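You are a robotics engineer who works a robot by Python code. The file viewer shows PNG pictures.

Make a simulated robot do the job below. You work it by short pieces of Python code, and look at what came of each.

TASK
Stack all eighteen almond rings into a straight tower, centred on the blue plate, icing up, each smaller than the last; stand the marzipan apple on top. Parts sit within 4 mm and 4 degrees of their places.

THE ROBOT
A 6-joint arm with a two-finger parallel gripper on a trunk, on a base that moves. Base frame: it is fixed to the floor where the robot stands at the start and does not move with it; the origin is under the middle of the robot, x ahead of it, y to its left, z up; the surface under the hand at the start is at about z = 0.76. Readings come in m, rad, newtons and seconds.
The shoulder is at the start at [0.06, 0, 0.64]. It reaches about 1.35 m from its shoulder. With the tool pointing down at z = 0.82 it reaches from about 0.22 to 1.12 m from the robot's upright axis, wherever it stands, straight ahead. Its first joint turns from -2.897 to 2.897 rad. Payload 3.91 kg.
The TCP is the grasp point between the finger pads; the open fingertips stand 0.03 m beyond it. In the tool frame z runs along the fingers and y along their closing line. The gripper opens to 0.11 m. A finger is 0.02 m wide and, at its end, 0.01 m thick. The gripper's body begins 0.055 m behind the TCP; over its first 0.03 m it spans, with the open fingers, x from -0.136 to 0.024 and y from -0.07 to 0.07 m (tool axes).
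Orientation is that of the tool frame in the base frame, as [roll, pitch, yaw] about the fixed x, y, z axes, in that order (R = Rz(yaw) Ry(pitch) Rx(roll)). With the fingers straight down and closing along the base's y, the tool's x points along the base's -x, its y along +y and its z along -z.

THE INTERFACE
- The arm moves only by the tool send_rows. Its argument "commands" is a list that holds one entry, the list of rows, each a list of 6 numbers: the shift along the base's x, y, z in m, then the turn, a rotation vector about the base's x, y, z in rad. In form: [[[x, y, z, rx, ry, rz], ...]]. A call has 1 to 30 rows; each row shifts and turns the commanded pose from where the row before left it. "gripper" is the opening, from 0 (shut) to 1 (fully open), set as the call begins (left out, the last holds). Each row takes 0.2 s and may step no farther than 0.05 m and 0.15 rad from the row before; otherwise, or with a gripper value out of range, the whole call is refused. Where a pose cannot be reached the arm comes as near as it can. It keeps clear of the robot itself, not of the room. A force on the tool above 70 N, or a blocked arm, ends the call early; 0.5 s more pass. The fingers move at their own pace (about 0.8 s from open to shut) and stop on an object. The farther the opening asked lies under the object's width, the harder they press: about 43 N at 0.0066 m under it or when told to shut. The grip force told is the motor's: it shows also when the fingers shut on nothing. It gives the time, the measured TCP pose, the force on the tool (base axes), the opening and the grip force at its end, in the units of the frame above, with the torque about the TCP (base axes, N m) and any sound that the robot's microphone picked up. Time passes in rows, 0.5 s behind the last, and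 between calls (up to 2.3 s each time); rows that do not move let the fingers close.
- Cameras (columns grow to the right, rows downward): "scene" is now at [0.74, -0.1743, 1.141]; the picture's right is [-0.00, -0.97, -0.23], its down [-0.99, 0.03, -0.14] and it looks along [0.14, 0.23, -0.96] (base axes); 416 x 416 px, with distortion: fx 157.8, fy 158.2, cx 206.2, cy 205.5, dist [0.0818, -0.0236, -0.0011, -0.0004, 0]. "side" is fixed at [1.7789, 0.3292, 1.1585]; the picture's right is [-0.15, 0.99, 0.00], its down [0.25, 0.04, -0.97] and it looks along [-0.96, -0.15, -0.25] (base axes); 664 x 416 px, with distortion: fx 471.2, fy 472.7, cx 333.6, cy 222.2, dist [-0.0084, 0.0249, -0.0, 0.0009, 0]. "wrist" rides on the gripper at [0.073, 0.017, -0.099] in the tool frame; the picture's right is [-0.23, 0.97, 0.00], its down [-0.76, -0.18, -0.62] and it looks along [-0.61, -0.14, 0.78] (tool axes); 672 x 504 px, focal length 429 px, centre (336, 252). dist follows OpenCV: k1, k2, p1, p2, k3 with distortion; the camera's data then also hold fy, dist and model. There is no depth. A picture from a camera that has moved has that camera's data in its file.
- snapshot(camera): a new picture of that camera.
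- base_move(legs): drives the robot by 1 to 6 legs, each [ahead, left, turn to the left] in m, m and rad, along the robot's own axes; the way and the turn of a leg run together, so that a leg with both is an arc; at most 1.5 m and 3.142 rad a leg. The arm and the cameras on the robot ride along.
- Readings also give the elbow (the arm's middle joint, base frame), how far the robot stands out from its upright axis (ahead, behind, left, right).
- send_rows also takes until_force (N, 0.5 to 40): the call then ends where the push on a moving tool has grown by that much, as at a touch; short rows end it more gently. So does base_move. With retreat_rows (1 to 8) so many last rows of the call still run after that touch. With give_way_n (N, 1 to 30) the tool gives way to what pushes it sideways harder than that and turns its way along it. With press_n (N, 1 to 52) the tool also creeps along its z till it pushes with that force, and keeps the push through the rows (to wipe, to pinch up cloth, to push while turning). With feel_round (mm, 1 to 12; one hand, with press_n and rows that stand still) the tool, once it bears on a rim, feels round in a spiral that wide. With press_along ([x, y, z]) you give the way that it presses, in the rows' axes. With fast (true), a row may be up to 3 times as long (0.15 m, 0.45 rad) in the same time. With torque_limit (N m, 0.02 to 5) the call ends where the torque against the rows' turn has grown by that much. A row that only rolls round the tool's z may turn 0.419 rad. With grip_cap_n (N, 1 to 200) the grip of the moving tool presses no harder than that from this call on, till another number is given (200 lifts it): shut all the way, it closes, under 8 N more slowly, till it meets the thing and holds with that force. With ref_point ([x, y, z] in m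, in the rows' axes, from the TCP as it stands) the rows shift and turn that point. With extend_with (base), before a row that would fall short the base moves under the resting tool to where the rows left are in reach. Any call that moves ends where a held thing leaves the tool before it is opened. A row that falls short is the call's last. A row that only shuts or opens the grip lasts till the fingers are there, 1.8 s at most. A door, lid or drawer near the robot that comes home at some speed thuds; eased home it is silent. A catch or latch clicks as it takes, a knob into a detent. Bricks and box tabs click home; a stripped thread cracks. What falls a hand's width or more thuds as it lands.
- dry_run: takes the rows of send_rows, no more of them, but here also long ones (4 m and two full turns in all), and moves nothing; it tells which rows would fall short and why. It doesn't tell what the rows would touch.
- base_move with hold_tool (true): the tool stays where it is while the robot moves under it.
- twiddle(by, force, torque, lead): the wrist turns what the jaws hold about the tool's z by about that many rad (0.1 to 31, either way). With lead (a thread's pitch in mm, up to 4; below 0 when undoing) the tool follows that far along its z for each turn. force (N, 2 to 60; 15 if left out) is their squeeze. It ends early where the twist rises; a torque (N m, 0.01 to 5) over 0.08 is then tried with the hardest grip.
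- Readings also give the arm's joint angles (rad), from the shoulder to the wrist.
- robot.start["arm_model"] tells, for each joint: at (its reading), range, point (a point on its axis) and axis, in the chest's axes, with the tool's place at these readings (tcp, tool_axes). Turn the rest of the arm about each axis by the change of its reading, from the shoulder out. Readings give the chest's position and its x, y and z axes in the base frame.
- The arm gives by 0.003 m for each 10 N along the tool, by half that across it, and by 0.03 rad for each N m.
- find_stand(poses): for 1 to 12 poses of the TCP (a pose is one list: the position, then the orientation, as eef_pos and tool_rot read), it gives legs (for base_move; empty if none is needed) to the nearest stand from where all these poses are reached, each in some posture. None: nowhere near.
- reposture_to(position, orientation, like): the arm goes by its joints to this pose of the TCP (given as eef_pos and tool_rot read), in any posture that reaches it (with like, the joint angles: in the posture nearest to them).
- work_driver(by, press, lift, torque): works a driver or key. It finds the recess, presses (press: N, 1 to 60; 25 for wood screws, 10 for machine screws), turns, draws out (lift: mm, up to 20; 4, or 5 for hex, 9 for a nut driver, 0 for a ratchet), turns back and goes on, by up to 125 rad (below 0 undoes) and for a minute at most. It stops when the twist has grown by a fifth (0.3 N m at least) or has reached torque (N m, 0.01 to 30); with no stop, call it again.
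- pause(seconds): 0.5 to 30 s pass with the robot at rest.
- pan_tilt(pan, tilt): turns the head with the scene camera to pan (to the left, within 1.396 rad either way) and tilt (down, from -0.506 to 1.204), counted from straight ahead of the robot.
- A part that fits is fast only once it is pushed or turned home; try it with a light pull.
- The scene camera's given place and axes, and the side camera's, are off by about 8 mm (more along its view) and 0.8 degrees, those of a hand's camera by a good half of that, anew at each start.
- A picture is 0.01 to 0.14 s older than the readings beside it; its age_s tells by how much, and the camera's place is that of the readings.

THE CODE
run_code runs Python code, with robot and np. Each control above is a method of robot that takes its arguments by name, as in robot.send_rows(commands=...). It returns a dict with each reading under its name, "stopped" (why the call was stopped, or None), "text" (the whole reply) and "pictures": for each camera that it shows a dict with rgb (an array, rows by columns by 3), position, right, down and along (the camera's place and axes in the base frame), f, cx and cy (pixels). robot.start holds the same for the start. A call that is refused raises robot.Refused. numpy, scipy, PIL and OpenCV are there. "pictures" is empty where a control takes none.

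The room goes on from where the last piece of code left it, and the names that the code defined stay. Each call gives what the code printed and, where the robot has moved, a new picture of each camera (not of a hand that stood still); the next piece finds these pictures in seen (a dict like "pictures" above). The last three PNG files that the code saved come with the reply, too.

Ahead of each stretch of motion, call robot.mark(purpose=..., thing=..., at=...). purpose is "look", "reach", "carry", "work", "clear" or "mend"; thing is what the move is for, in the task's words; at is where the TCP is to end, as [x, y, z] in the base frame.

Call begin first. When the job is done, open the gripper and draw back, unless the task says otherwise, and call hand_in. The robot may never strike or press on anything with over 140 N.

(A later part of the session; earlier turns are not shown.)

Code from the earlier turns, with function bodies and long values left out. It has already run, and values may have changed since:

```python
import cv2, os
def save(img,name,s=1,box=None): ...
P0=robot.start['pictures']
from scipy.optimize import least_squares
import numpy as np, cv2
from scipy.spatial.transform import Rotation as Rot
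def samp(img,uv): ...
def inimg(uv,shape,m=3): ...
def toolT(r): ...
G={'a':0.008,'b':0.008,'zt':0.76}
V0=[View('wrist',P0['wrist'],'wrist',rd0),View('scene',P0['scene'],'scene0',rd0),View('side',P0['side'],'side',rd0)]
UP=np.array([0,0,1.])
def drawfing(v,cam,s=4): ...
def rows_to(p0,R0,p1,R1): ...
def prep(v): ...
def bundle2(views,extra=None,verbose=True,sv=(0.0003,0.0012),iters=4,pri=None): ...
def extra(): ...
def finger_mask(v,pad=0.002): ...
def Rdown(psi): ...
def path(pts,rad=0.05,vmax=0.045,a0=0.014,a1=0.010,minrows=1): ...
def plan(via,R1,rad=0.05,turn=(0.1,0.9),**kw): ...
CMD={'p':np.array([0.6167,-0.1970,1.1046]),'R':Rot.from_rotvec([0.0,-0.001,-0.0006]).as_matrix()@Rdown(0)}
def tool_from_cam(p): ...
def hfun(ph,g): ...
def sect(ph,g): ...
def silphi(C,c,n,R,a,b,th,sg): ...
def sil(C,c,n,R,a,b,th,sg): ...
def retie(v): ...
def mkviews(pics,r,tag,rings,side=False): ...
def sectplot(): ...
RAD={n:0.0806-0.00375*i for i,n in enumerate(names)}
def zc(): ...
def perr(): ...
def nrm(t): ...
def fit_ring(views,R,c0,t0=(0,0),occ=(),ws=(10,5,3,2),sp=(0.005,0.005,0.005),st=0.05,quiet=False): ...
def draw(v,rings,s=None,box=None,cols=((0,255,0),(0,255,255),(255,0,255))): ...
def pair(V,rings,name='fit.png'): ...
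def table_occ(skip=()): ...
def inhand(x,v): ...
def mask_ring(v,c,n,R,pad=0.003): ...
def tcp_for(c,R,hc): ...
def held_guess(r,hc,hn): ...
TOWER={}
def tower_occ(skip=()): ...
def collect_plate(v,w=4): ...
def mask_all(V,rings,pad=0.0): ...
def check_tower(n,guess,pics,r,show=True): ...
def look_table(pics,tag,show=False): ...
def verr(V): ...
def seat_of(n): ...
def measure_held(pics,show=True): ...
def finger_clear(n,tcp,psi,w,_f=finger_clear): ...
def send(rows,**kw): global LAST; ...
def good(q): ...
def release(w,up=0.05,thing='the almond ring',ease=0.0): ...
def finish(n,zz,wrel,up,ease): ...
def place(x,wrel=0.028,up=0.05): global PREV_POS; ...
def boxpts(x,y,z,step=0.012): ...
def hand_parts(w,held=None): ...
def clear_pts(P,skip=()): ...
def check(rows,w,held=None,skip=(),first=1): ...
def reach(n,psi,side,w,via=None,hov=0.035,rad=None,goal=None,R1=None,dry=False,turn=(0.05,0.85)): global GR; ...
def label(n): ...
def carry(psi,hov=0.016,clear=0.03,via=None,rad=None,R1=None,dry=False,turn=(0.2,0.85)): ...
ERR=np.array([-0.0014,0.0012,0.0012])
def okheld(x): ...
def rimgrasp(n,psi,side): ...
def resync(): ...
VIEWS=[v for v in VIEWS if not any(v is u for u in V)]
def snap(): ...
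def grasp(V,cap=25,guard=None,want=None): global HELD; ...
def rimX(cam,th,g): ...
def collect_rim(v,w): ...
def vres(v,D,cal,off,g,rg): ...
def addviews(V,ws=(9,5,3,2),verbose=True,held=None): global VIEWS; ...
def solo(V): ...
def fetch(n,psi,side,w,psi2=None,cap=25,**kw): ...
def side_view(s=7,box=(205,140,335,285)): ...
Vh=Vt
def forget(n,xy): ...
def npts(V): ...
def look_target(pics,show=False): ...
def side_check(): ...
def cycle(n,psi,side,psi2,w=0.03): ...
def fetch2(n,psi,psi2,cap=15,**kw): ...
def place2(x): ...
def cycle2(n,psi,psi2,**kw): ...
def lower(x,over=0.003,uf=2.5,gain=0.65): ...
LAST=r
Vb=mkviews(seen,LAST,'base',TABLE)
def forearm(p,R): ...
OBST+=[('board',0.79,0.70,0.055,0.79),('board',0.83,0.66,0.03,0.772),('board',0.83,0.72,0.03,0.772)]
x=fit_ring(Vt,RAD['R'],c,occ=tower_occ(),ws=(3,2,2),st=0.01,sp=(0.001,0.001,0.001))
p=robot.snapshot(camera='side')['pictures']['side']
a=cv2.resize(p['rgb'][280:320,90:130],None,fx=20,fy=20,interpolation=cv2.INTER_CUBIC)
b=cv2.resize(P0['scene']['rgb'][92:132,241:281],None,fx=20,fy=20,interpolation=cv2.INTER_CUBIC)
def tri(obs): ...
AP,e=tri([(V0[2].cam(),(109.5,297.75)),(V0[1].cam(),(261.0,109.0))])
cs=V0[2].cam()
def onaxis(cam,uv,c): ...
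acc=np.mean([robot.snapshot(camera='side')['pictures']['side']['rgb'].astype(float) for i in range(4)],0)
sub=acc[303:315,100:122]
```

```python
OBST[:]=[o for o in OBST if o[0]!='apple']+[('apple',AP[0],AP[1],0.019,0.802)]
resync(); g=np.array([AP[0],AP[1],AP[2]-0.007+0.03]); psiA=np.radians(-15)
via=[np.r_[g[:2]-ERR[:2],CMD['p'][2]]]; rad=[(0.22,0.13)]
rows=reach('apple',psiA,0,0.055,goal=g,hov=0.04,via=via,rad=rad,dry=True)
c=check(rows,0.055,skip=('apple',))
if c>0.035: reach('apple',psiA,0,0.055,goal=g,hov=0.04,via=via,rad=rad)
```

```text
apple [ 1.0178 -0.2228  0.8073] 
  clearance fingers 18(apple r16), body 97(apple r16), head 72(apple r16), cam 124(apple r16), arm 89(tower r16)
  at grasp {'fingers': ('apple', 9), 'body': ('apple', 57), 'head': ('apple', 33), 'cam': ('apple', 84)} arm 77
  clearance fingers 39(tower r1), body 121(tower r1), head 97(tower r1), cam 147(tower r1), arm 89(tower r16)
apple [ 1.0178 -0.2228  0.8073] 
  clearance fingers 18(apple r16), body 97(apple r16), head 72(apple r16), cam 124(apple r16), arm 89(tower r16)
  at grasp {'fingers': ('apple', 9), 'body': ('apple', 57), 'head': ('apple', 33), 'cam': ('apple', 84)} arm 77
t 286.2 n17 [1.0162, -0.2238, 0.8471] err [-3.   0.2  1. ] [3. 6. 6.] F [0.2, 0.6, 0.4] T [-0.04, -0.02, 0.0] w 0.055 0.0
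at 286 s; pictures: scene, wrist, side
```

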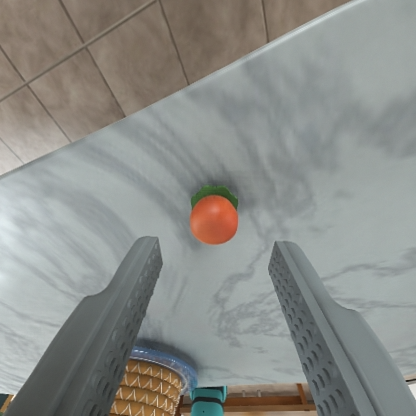

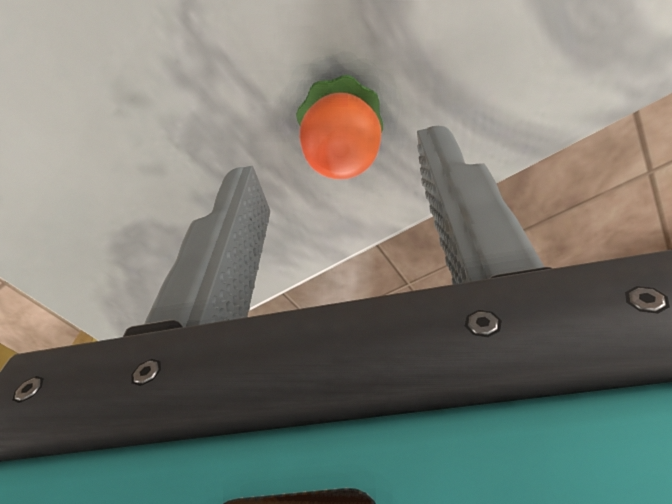

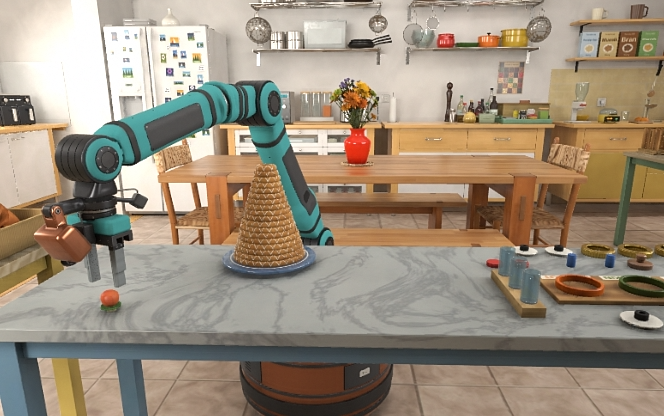

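```python
def apple_edges(v,kind='red'):
    f=v.p['rgb'].astype(np.float32)
    red=(f[...,0]-f[...,1])/(f[...,0]+f[...,1]+20); grn=(f[...,1]-np.maximum(f[...,0],f[...,2]))/(f[...,1]+f[...,2]+20)
    return red,grn
def fit_apple(V,c0,show='apple.png',thr=0.13):
    E=[]
    for v in V:
        cam=v.cam(); red,grn=apple_edges(v); uv=cam.proj(c0); r0=0.016*cam.fx/np.linalg.norm(c0-cam.t); pts=[]; lp=[]
        for a in np.linspace(0,2*np.pi,120,endpoint=False):
            ss=np.arange(0.6*r0,2.2*r0,0.25); P=uv+ss[:,None]*[np.cos(a),np.sin(a)]; p=samp(red,P); lo=np.nonzero(p<thr)[0]
            if len(lo) and lo[0]>0 and samp(v.mask,P[lo[0]:lo[0]+6]).min()>0.9:
                k=lo[0]-1; pts.append(P[k]+(P[k+1]-P[k])*(p[k]-thr)/(p[k]-p[k+1]))
            q=samp(grn,P); hi=np.nonzero(q>0.06)[0]
            if len(hi)>8 and hi[-1]<len(ss)-2 and samp(v.mask,P[hi[-1]:hi[-1]+6]).min()>0.9: lp.append(P[hi[-1]])
        E.append((cam,np.array(pts),np.array(lp)))
    def res(x):
        o=[]
        for cam,pts,_ in E:
            S=np.array([1,1,x[3]/x[4]]); d=cam.ray(pts)*S; d/=np.linalg.norm(d,axis=1,keepdims=True); w=(x[:3]-cam.t)*S
            o.append((np.linalg.norm(w-(d@w)[:,None]*d,axis=1)-x[3])*1000)
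        return np.concatenate(o+[[(x[3]-x[4])*500]])
    s=least_squares(res,np.r_[c0,0.016,0.016],loss='soft_l1',f_scale=0.3,x_scale=1e-3); x=s.x
    print('apple',np.round(x*1000,1),'rms mm %.2f'%res(x).std(),[len(e[1]) for e in E])
    def res2(y):
        return np.concatenate([(np.linalg.norm(cam.hit(lp,y[2])[:,:2]-y[:2],axis=1)-y[3])*1000 for cam,_,lp in E if len(lp)]+[[(y[3]-0.018)*1000]])
    if all(len(e[2])>5 for e in E):
        y=least_squares(res2,np.r_[x[:2],x[2]-0.016,0.018],loss='soft_l1',f_scale=0.5,x_scale=1e-3).x; print('collar',np.round(y*1000,1),[len(e[2]) for e in E])
    else: y=None
    ims=[]
    for v,(cam,pts,lp) in zip(V,E):
        uv=cam.proj(x[:3]); h=int(2.2*0.016*cam.fx/np.linalg.norm(x[:3]-cam.t)); u0,v0=max(0,int(uv[0])-h),max(0,int(uv[1])-h); k=800/(2*h)
        im=cv2.resize(v.p['rgb'][v0:v0+2*h,u0:u0+2*h],(800,800),interpolation=cv2.INTER_CUBIC)
        for P,col in ((pts,(0,0,255)),(lp,(255,255,0))):
            for e in P: cv2.circle(im,tuple(np.round((e-[u0,v0]+.5)*k-.5).astype(int)),2,col,-1)
        ims.append(im)
    save(np.hstack(ims),show); return x,y
VA=mkviews(snap(),LAST,'apple',[]); xa,ya=fit_apple(VA,AP)
Rt,pt=toolT(LAST); print('in tool',np.round((xa[:3]-pt)@Rt*1000,1))
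```

```text
apple [1015.8 -223.1  786.1   16.5   17.3] rms mm 0.22 [120, 120]
collar [1015.8 -223.2  768.8   18.5] [41, 44]
in tool [ 0.1  0.5 61. ]
at 286 s; pictures: apple.png
```

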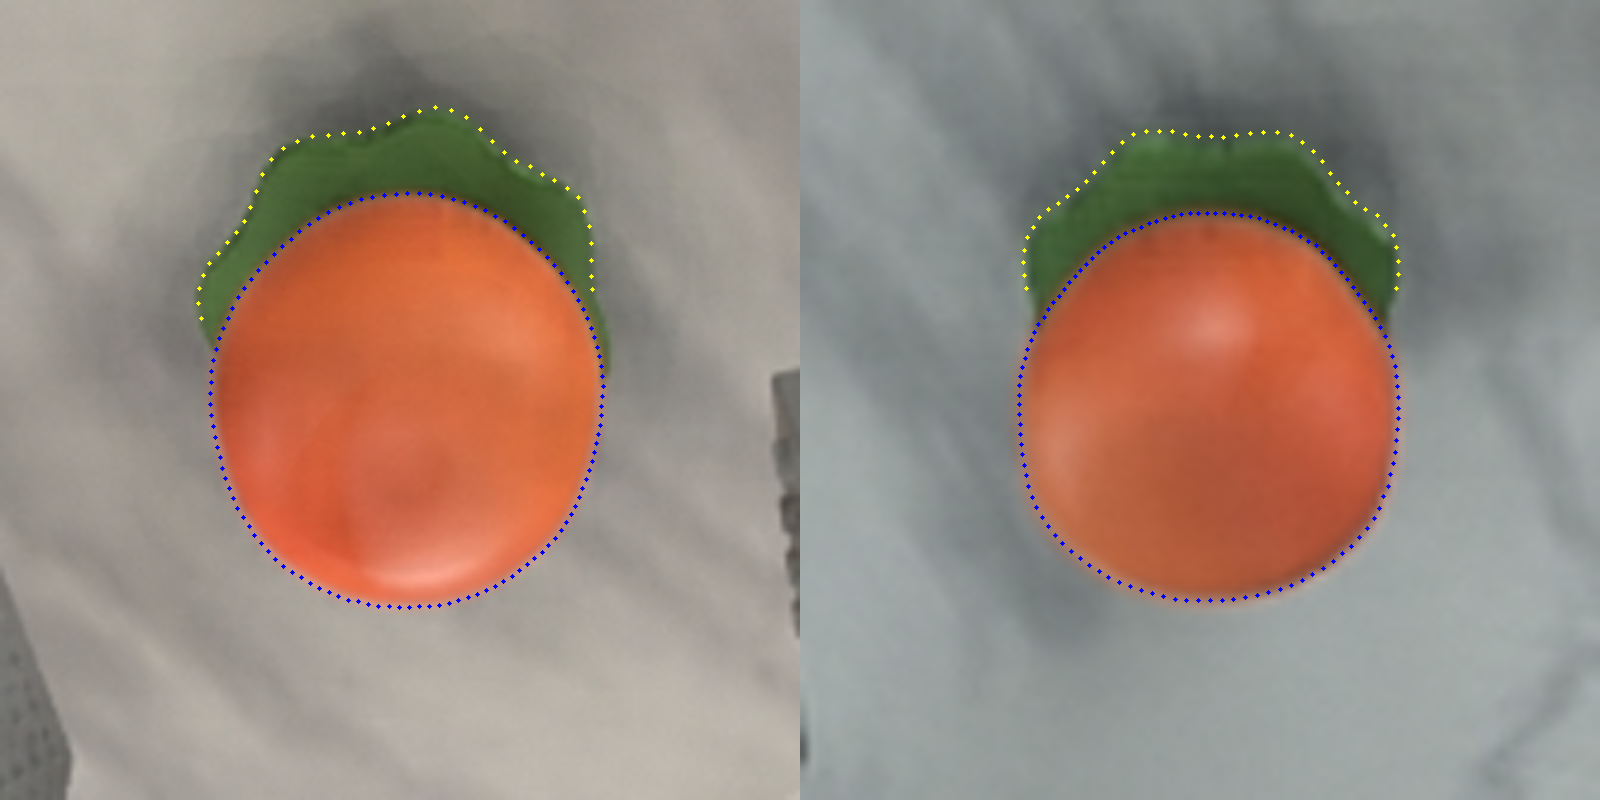

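```python
rel=(xa[:3]-pt)@Rt; want=np.array([0,0,0.022]); d=Rt@(rel-want); print(np.round(d*1000,1))
robot.mark(purpose='reach',thing='the marzipan apple',at=(pt+d).tolist())
r=send(plan([CMD['p']+d],CMD['R'],a0=0.008,a1=0.004))
r=send([[0]*6],gripper=0.0,grip_cap_n=12)
Rt,pt=toolT(LAST); VA=mkviews(snap(),LAST,'appleg',[]); xg,yg=fit_apple(VA,pt+Rt@want)
hcA=(xg[:3]-pt)@Rt; print('in tool',np.round(hcA*1000,1), None if yg is None else np.round((yg[:3]-pt)@Rt*1000,1))
```

```text
[ -0.3   0.6 -39. ]
t 287.8 n6 [1.0169, -0.2219, 0.8089] err [-2.   1.5  1.8] [3. 6. 6.] F [-0.2, -0.2, 0.9] T [-0.02, -0.03, 0.0] w 0.055 0.1  
t 289.9 n1 [1.0172, -0.2219, 0.8087] err [-1.7  1.5  1.6] [-0.  5.  7.] F [0.3, 0.8, -0.5] T [0.02, -0.01, 0.01] w 0.0317 11.3  
apple [1016.9 -222.2  786.1   17.    15.7] rms mm 0.23 [65, 62]
collar [1016.9 -222.1  768.2   18.2] [29, 28]
in tool [ 0.1 -0.3 22.6] [ 0.  -0.3 40.5]
at 290 s; pictures: scene, wrist, side, apple.png
```

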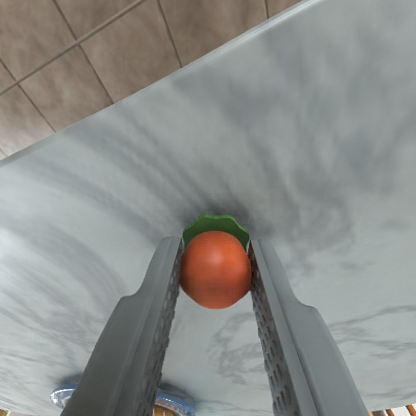

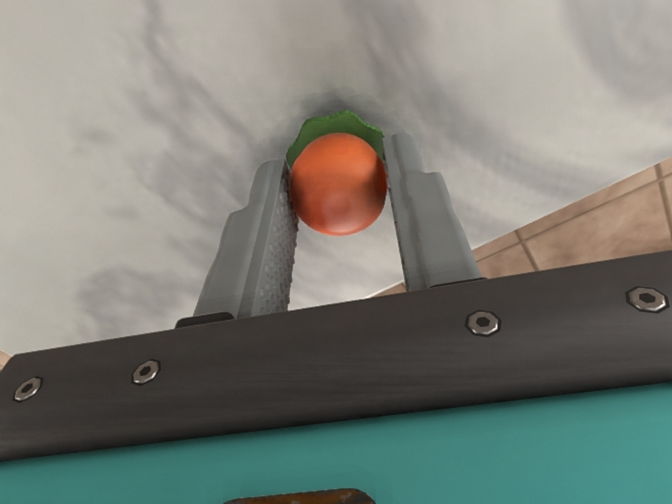

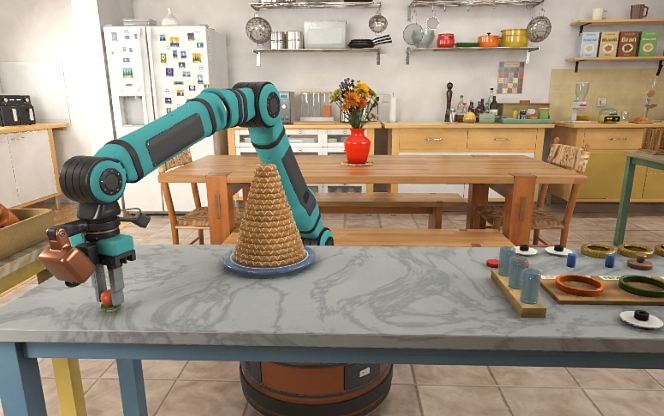

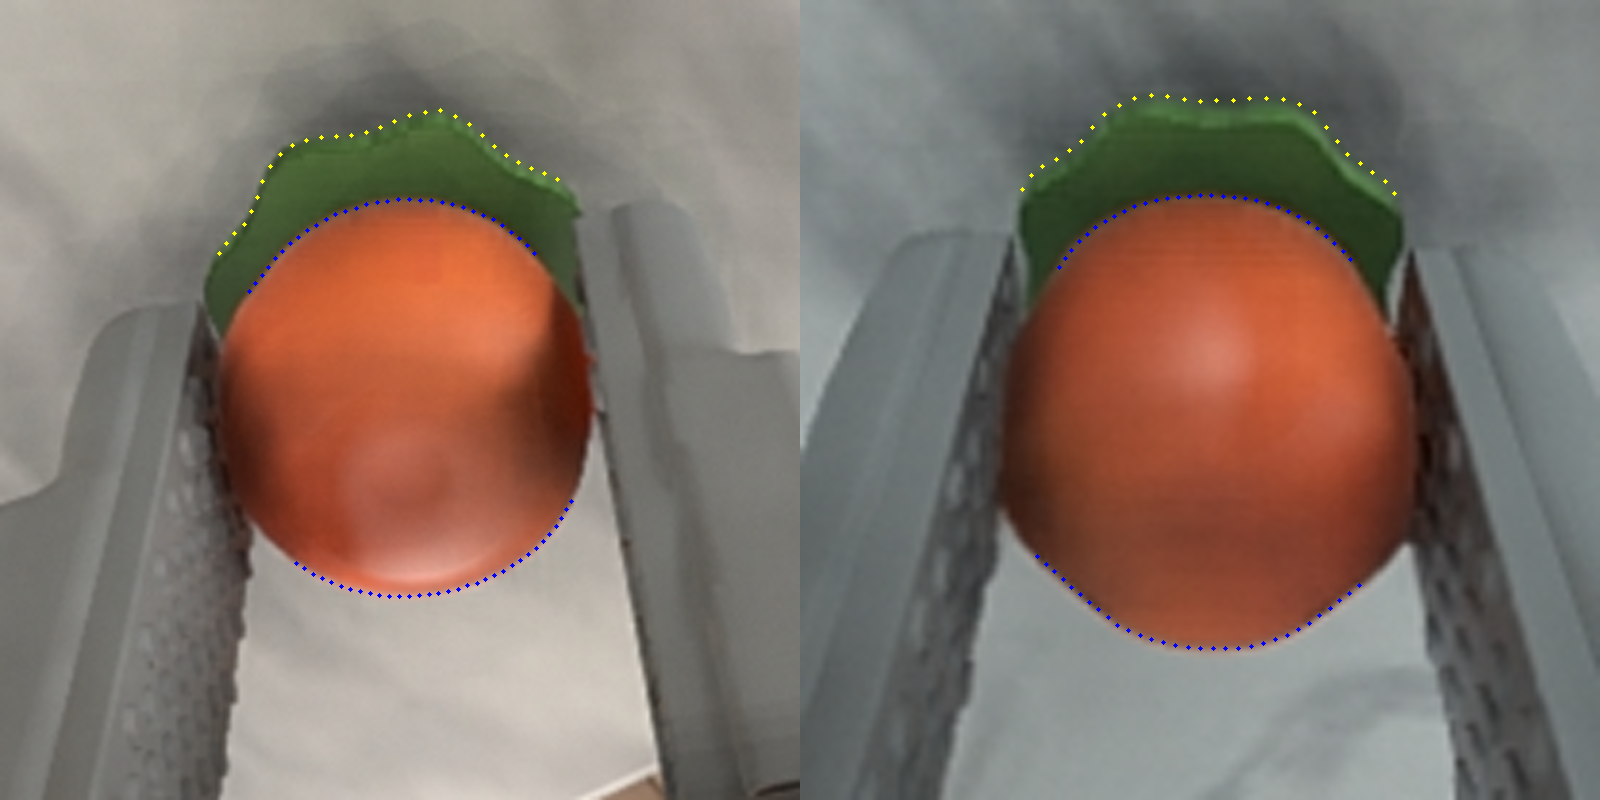

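```python
OBST[:]=[o for o in OBST if o[0]!='apple']
R1=Rdown(0.0); ZTOP=TOWER['R'][2]+0.0068; FOOT=0.0504
tp=np.array([TOWER['R'][0],TOWER['R'][1],ZTOP+FOOT])-R1@np.r_[hcA[:2],0]; p=CMD['p']; top=tp[2]+0.012+0.03
via=[np.r_[p[:2],top],np.r_[tp[:2]-ERR[:2],top]]
rows=plan(via+[tp+[0,0,0.012]-ERR],R1,rad=[(0.2,0.15),(0.08,0.03)],turn=(0.2,0.85),vmax=0.042,a0=0.009,a1=0.006)
c=check(rows[:-4],0.032,(np.array([0,0,FOOT-0.006]),0.011),first=2)
robot.mark(purpose='carry',thing='the marzipan apple, onto the top ring',at=(tp-[0,0,0.009]).tolist())
assert c>0.02
r=send(rows); pics=snap()
Rt,pt=toolT(LAST); VA=mkviews(pics,LAST,'applep',[])
Vb=mkviews(pics,LAST,'ap',[]); mask_all(Vb,tower_occ(),0.001); addviews(Vb,held=(pt+Rt@hcA,UP,0.012))
for a,b in zip(VA,Vb): a.off=b.off
ap=pt+Vb[0].off[:3]+Rot.from_rotvec(Vb[0].off[3:]).as_matrix()@Rt@np.r_[hcA[:2],FOOT]; print('foot',np.round(ap*1000,1),'hole',np.round(TOWER['R'][:3]*1000,1))
th=np.linspace(0,2*np.pi,100); ims=[]
for v in VA:
    s=4 if v.name=='wrist' else 6; im=draw(v,[(TOWER['R'][:3],UP,RAD['R'])],s=s); cam=v.cam()
    for zz,rr in ((0.0405,0.0183),):
        X=pt+Vb[0].off[:3]+np.c_[hcA[0]+rr*np.cos(th),hcA[1]+rr*np.sin(th),np.full(100,zz)]@Rt.T
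        cv2.polylines(im,[np.round(((cam.proj(X)+.5)*s-.5)*16).astype(np.int32)],False,(255,255,0),1,cv2.LINE_AA,4)
    u,w=(cam.proj(pt+Rt@[0,0,0.042])*s).astype(int); ims.append(im[max(0,w-420):max(0,w-420)+840,u-400:u+400])
save(np.hstack(ims),'apple.png')
sp=robot.snapshot(camera='side')['pictures']['side']['rgb']; save(cv2.resize(sp[125:185,238:298],None,fx=15,fy=15,interpolation=cv2.INTER_LANCZOS4),'side.png')
```

```text
clearance fingers 59(tower r16), body 141(tower r16), head 120(tower r16), cam 167(tower r16), held 39(tower r16), arm 86(tower r2)
t 295.3 n21 [0.6982, -0.0012, 1.0621] err [-3.4 -0.4  1.7] [-2.  5.  4.] F [0.0, 0.1, -1.2] T [-0.02, 0.0, -0.01] w 0.0317 11.5  
  off [ 0.2  0.2  0.2  0.5 -0.6  0. ] [('wr', 75, 0, 75, 0.22), ('sc', 151, 0, 151, 0.17)] plate 0.6998 -0.0001
foot [ 698.2   -1.4 1011.9] hole [700.1   0.1 992.4]
at 295 s; pictures: scene, wrist, side, apple.png, side.png
```

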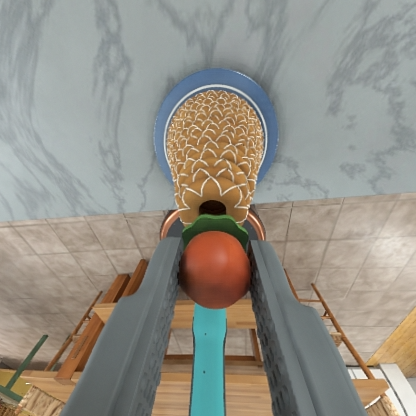

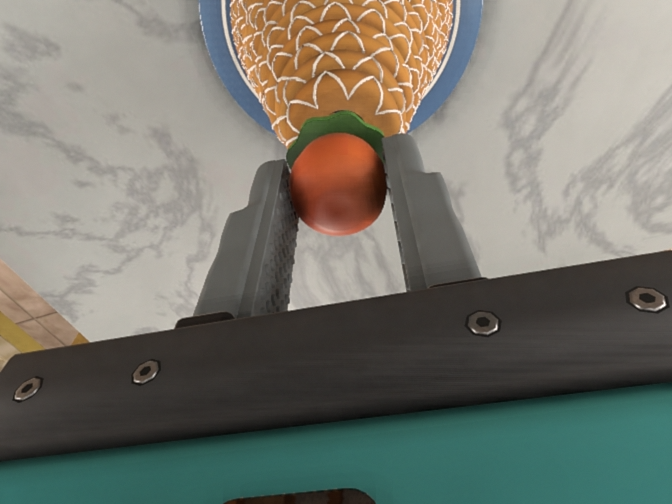

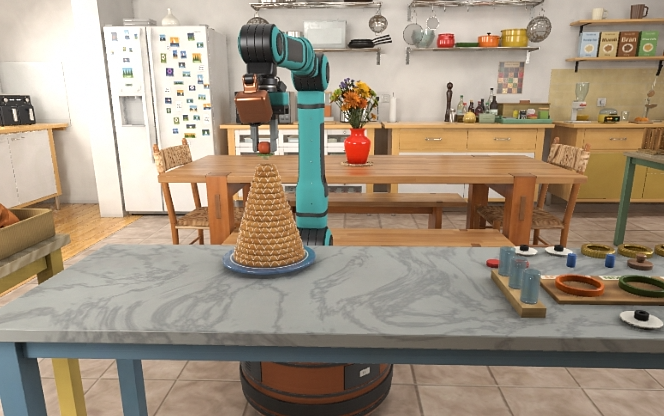

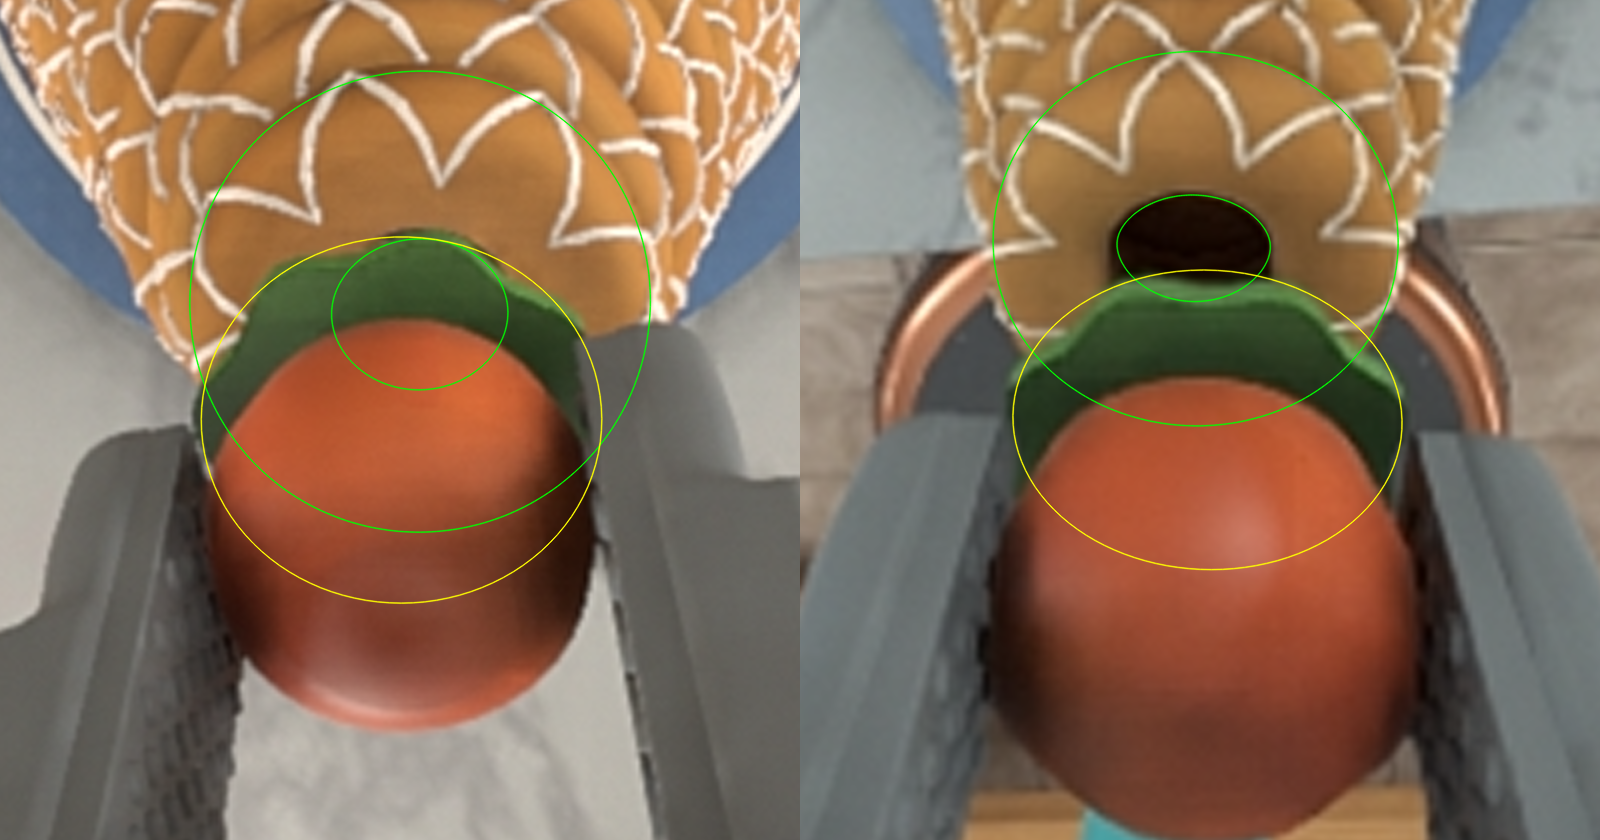

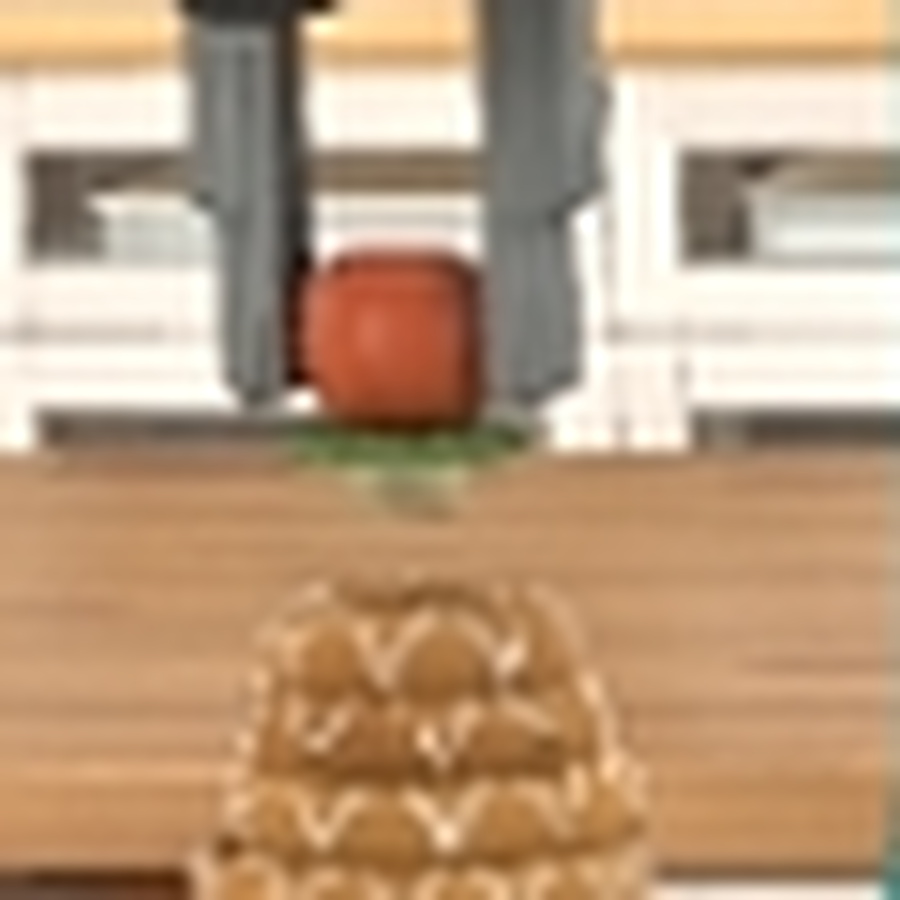

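```python
def apple_now(show=True):
    pics=snap(); Rt,pt=toolT(LAST); VA=mkviews(pics,LAST,'applep',[])
    Vb=mkviews(pics,LAST,'ap',[]); mask_all(Vb,tower_occ(),0.001); addviews(Vb,held=(pt+Rt@hcA,UP,0.012))
    for a,b in zip(VA,Vb): a.off=b.off
    Q=Rot.from_rotvec(Vb[0].off[3:]).as_matrix()@Rt; p0=pt+Vb[0].off[:3]
    ap=p0+Q@np.r_[hcA[:2],FOOT]; print('foot',np.round(ap*1000,1),'hole',np.round(TOWER['R'][:3]*1000,1),'top',ZTOP)
    th=np.linspace(0,2*np.pi,100); ims=[]
    for v in VA:
        s=4 if v.name=='wrist' else 6; im=draw(v,[(TOWER['R'][:3],UP,RAD['R'])],s=s); cam=v.cam()
        X=p0+np.c_[hcA[0]+0.0183*np.cos(th),hcA[1]+0.0183*np.sin(th),np.full(100,0.0405)]@Q.T
        cv2.polylines(im,[np.round(((cam.proj(X)+.5)*s-.5)*16).astype(np.int32)],False,(255,255,0),1,cv2.LINE_AA,4)
        u,w=(cam.proj(pt+Rt@[0,0,0.042])*s).astype(int); ims.append(im[max(0,w-420):max(0,w-420)+840,u-400:u+400])
    save(np.hstack(ims),'apple.png')
    sp=robot.snapshot(camera='side')['pictures']['side']['rgb']; save(cv2.resize(sp[125:185,238:298],None,fx=15,fy=15,interpolation=cv2.INTER_LANCZOS4),'side.png')
    return ap
d=np.r_[(TOWER['R'][:2]-ap[:2])*0.9,ZTOP+0.003-ap[2]]; print(d)
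rows=np.zeros((4,6)); rows[:,2]=d[2]*np.array([.25,.35,.28,.12]); rows[:2,:2]=d[:2]/2
r=send(rows); ap=apple_now()
```

```text
[ 0.00176932  0.00135909 -0.00969773]
t 296.5 n4 [0.7005, -0.0003, 1.0531] err [-2.9 -0.9  2.4] [-2.  5.  4.] F [-0.6, 0.4, -0.3] T [-0.03, -0.01, 0.01] w 0.0317 11.3  
  off [ 0.3  0.6 -0.8  1.3 -0.6 -0. ] [('wr', 74, 0, 74, 0.18), ('sc', 150, 0, 150, 0.17)] plate 0.6998 -0.0001
foot [ 700.5   -0.  1001.9] hole [700.1   0.1 992.4] top 0.9992
at 297 s; pictures: scene, wrist, side, apple.png, side.png
```

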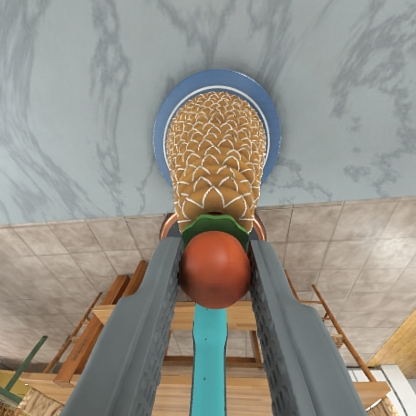

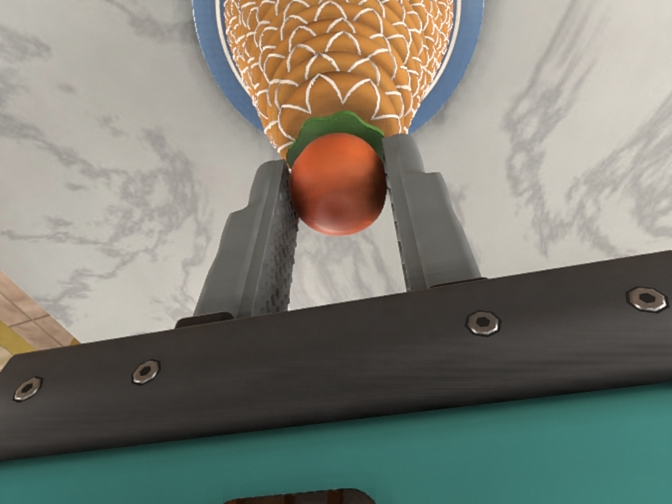

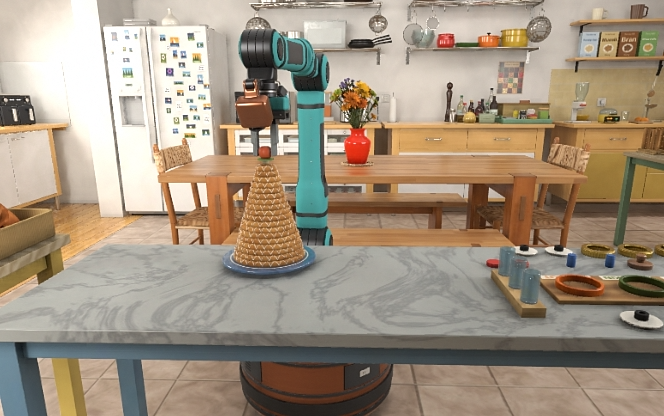

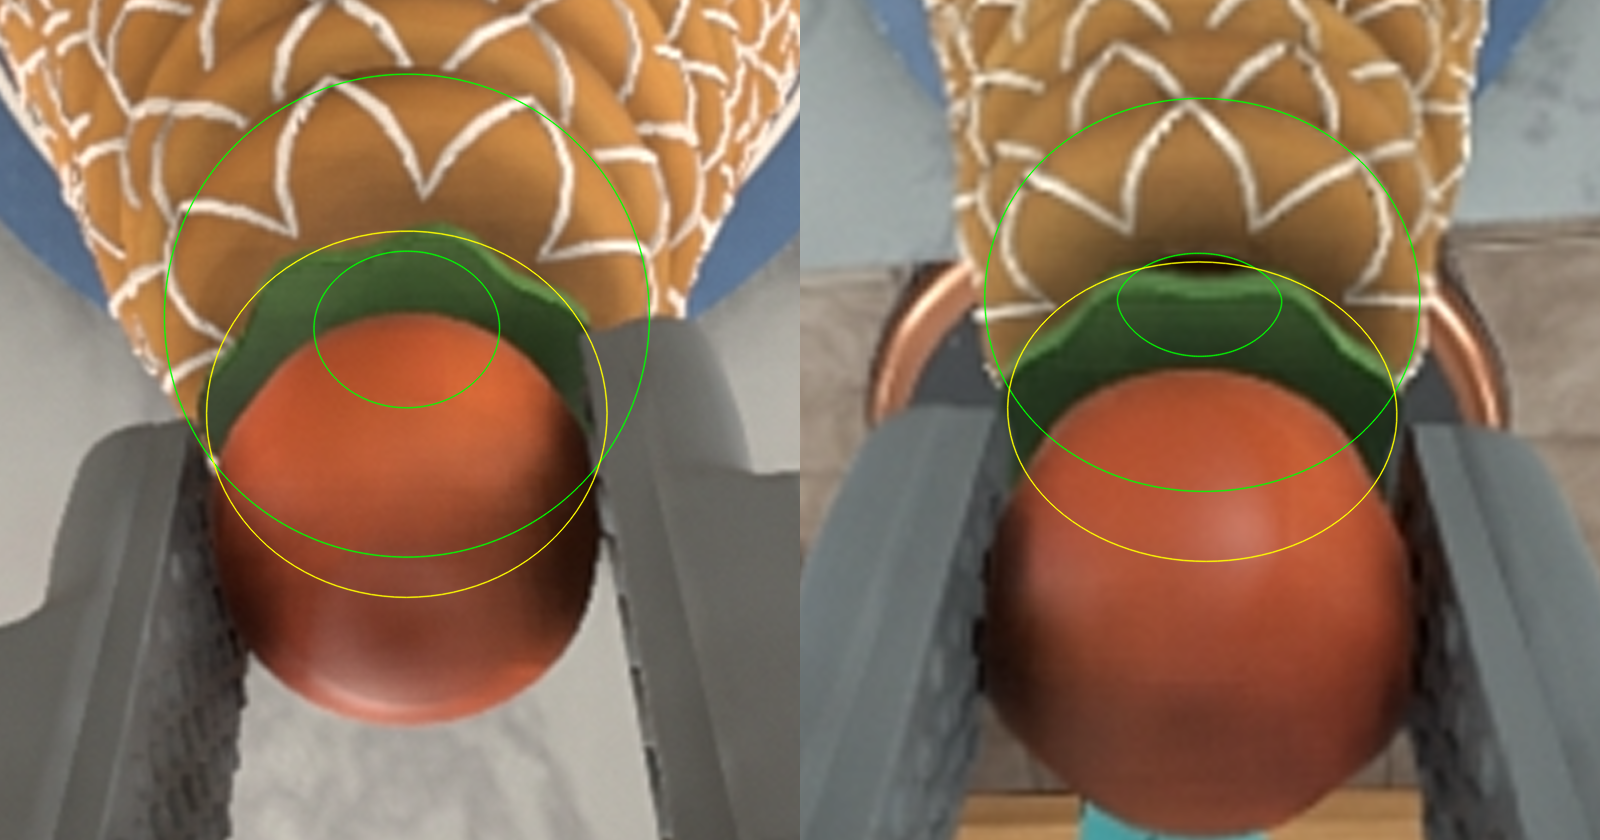

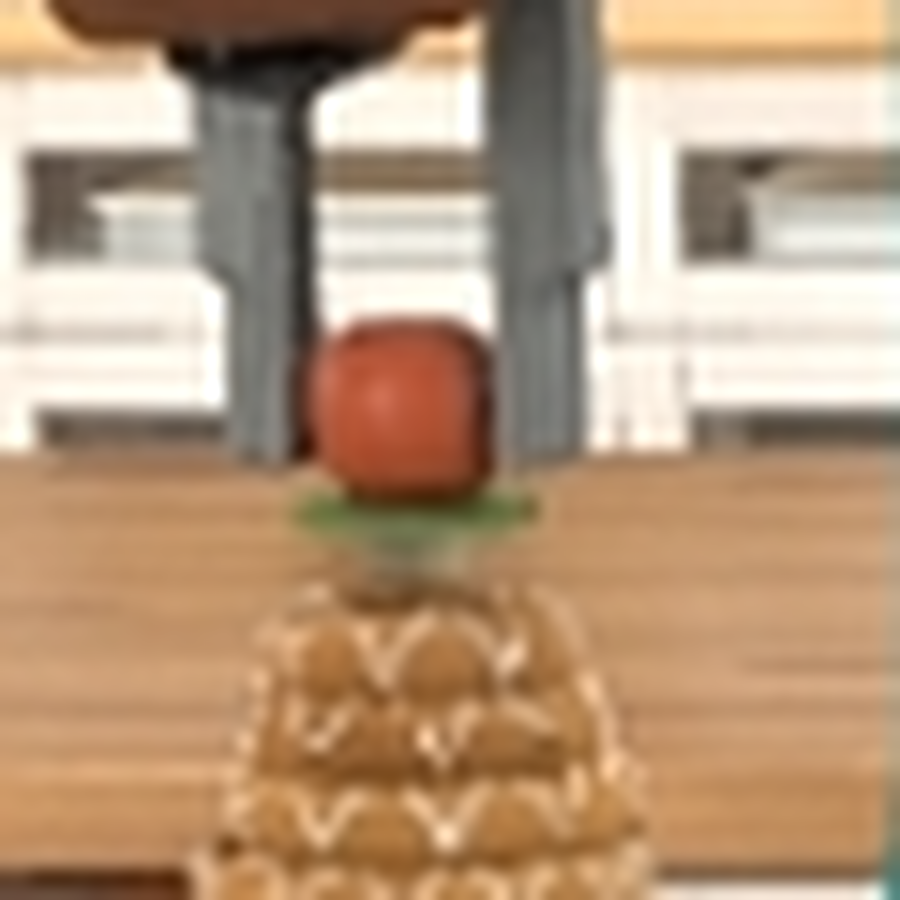

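```python
z0=LAST['eef_pos'][2]; e0=perr(); R0=CMD['R'].copy()
rows=np.zeros((13,6)); rows[:,2]=[-0.0015]*5+[-0.001]*8; rows[0,0]=-0.0002
r=send(rows,until_force=2.2)
if r['stopped']: CMD['p']=np.array(r['eef_pos'])-e0; CMD['R']=R0
print('went down',z0-r['eef_pos'][2]); ap=apple_now()
```

```text
t 299.6 n13 [0.7003, 0.001, 1.0385] err [-2.9  0.4  3.3] [-2.  5.  4.] F [-0.1, 0.4, 0.1] T [0.05, -0.01, -0.02] w 0.0317 11.0 STOP stopped in row 13: the force on the tool changed by as much as was ask 
went down 0.014599999999999946
  off [-0.2 -0.2  1.  -0.   0.1 -0. ] [('wr', 73, 0, 73, 0.23), ('sc', 145, 0, 145, 0.16)] plate 0.6998 -0.0001
foot [699.8   0.4 989.1] hole [700.1   0.1 992.4] top 0.9992
at 300 s; pictures: scene, wrist, side, apple.png, side.png
```

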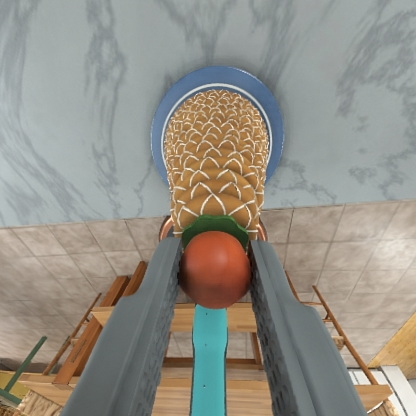

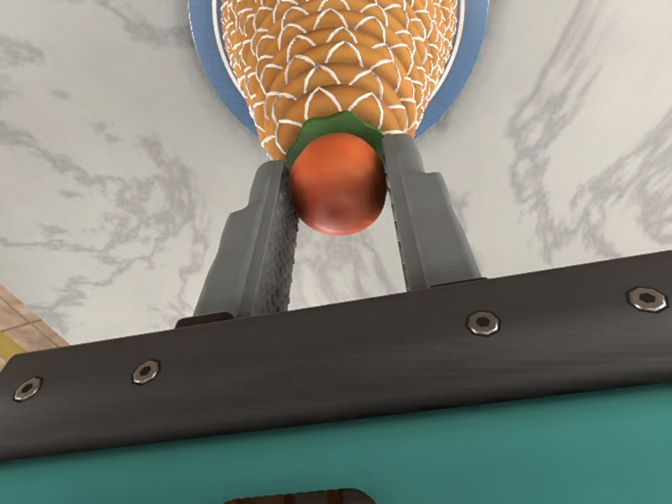

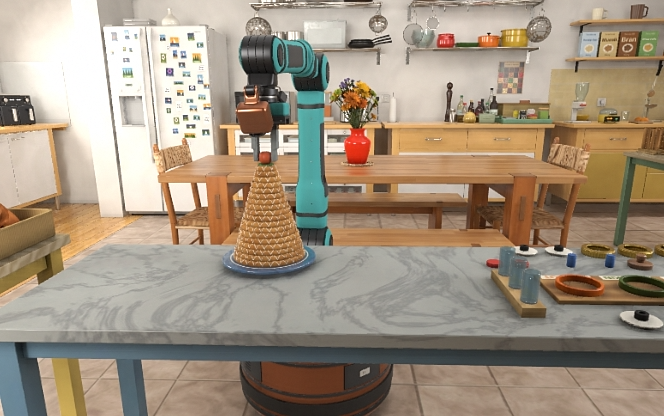

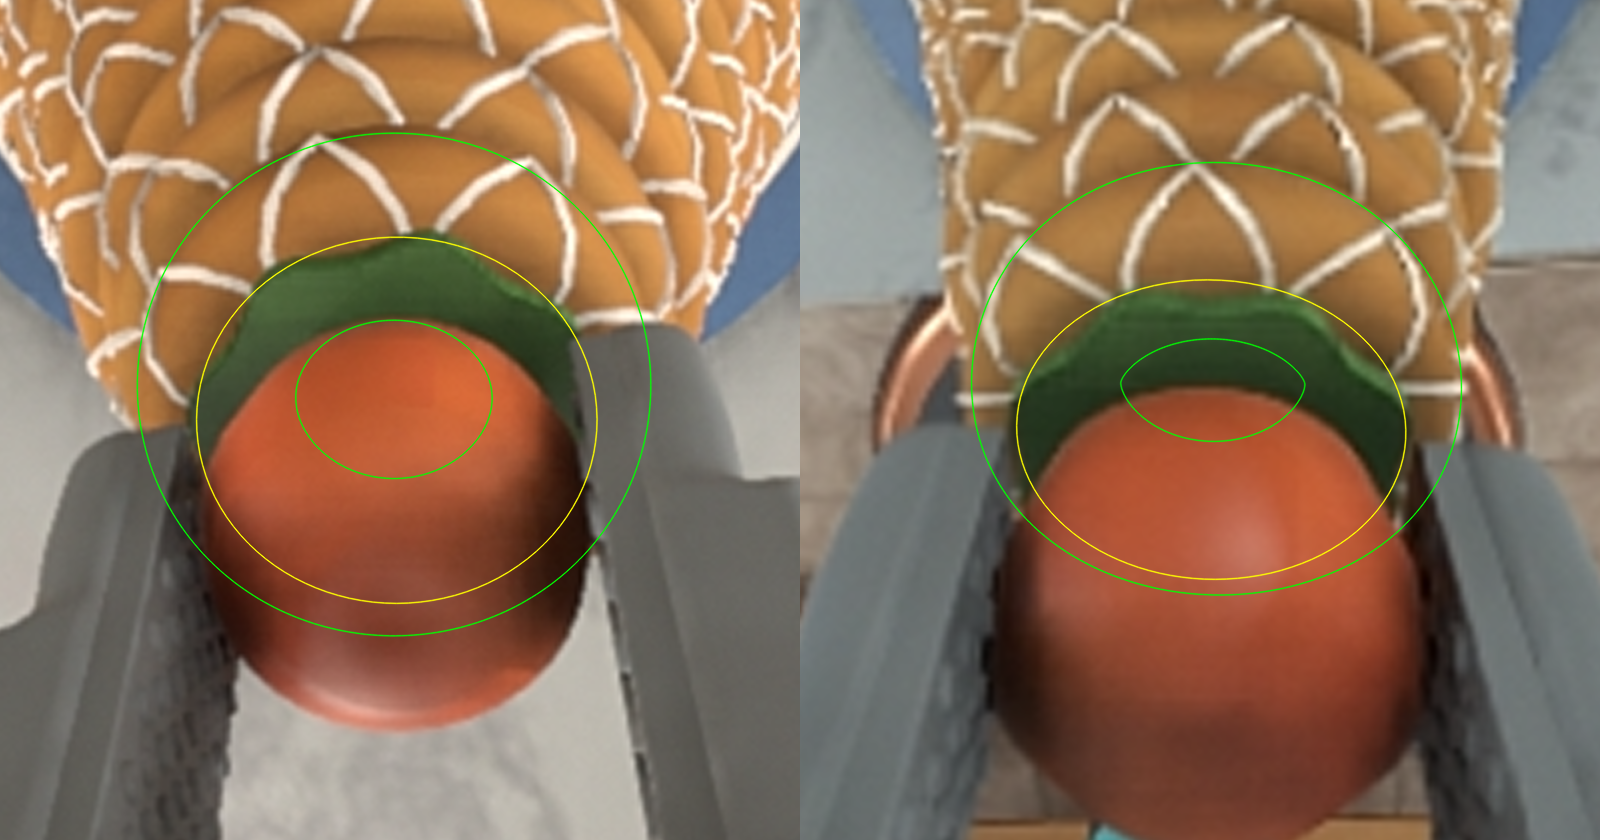

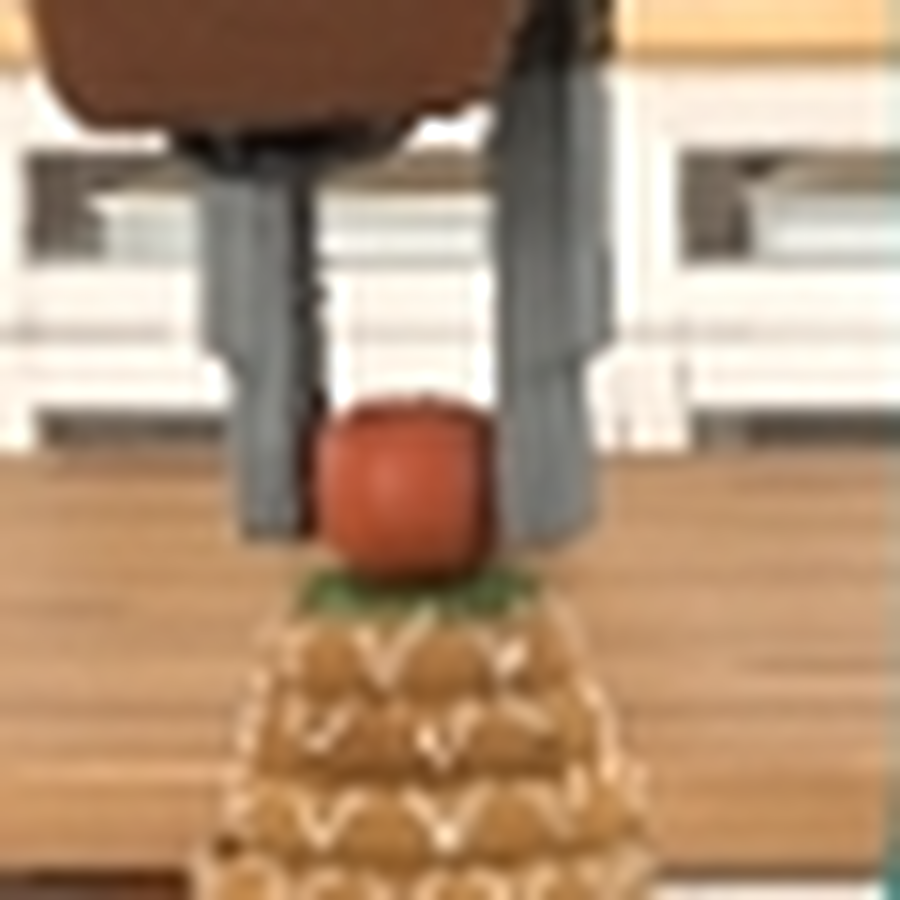

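```python
tp=CMD['p']+[0,0,0.11]
robot.mark(purpose='clear',thing='the marzipan apple',at=tp.tolist())
r=send(np.vstack([np.zeros((1,6)),plan([tp],CMD['R'],a0=0.009,a1=0.010)]),gripper=0.08/0.11)
pics=snap(); VA=mkviews(pics,LAST,'end',[]); Vb=mkviews(pics,LAST,'end',[]); mask_all(Vb,tower_occ(),0.001); addviews(Vb)
for a,b in zip(VA,Vb): a.off=b.off
def apple_edges(v,kind='red'):
    f=v.p['rgb'].astype(np.float32)
    return (f[...,0]-f[...,1])/(f[...,0]+f[...,1]+20),(f[...,1]-np.maximum(f[...,0],f[...,2]))/(f[...,1]+f[...,2]+20)
xe,ye=fit_apple(VA,np.array([0.70,0.0,1.017]),thr=0.21)
for n,x in TOWER.items(): print(n,np.round((x[:2]-[G['px'],G['py']])*1000,1),end='; ')
side_view(s=6,box=(205,135,335,285))
s1=robot.snapshot(camera='side')['pictures']['side']['rgb']
save(np.vstack([P0['side']['rgb'][225:345,420:664],s1[225:345,420:664]]),'others.png',4)
```

```text
t 302.0 n8 [0.7006, 0.0003, 1.1493] err [-2.6 -1.6  3.2] [-2.  5.  4.] F [-0.4, -0.4, 0.3] T [-0.01, 0.02, -0.03] w 0.0801 0.0  
  off [-0.4  0.2 -0.4  0.6  0.  -0. ] [('wr', 110, 0, 110, 0.22), ('sc', 169, 0, 169, 0.31)] plate 0.6998 -0.0001
apple [ 699.2    0.3 1018.    16.2   17.7] rms mm 0.50 [120, 120]
collar [ 699.5    0.4 1002.3   18. ] [34, 19]
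A [ 0.7 -0. ]; B [ 0.3 -0.4]; C [-0.9 -0.5]; D [ 0.5 -0.1]; E [-0.6  0.3]; F [-1.1 -0.4]; G [-0.  -0.1]; H [ 0.  -0.1]; I [-0.9 -0.3]; J [-0.9  0.9]; K [-0.4 -0.9]; L [-0.5 -0.4]; M [ 0.1 -0.5]; N [-0.4 -0.3]; O [ 0.2 -1.8]; P [-0.4  0.9]; Q [ 0.2 -0.4]; R [0.3 0.2];
at 302 s; pictures: scene, wrist, side, apple.png, side.png, others.png
```

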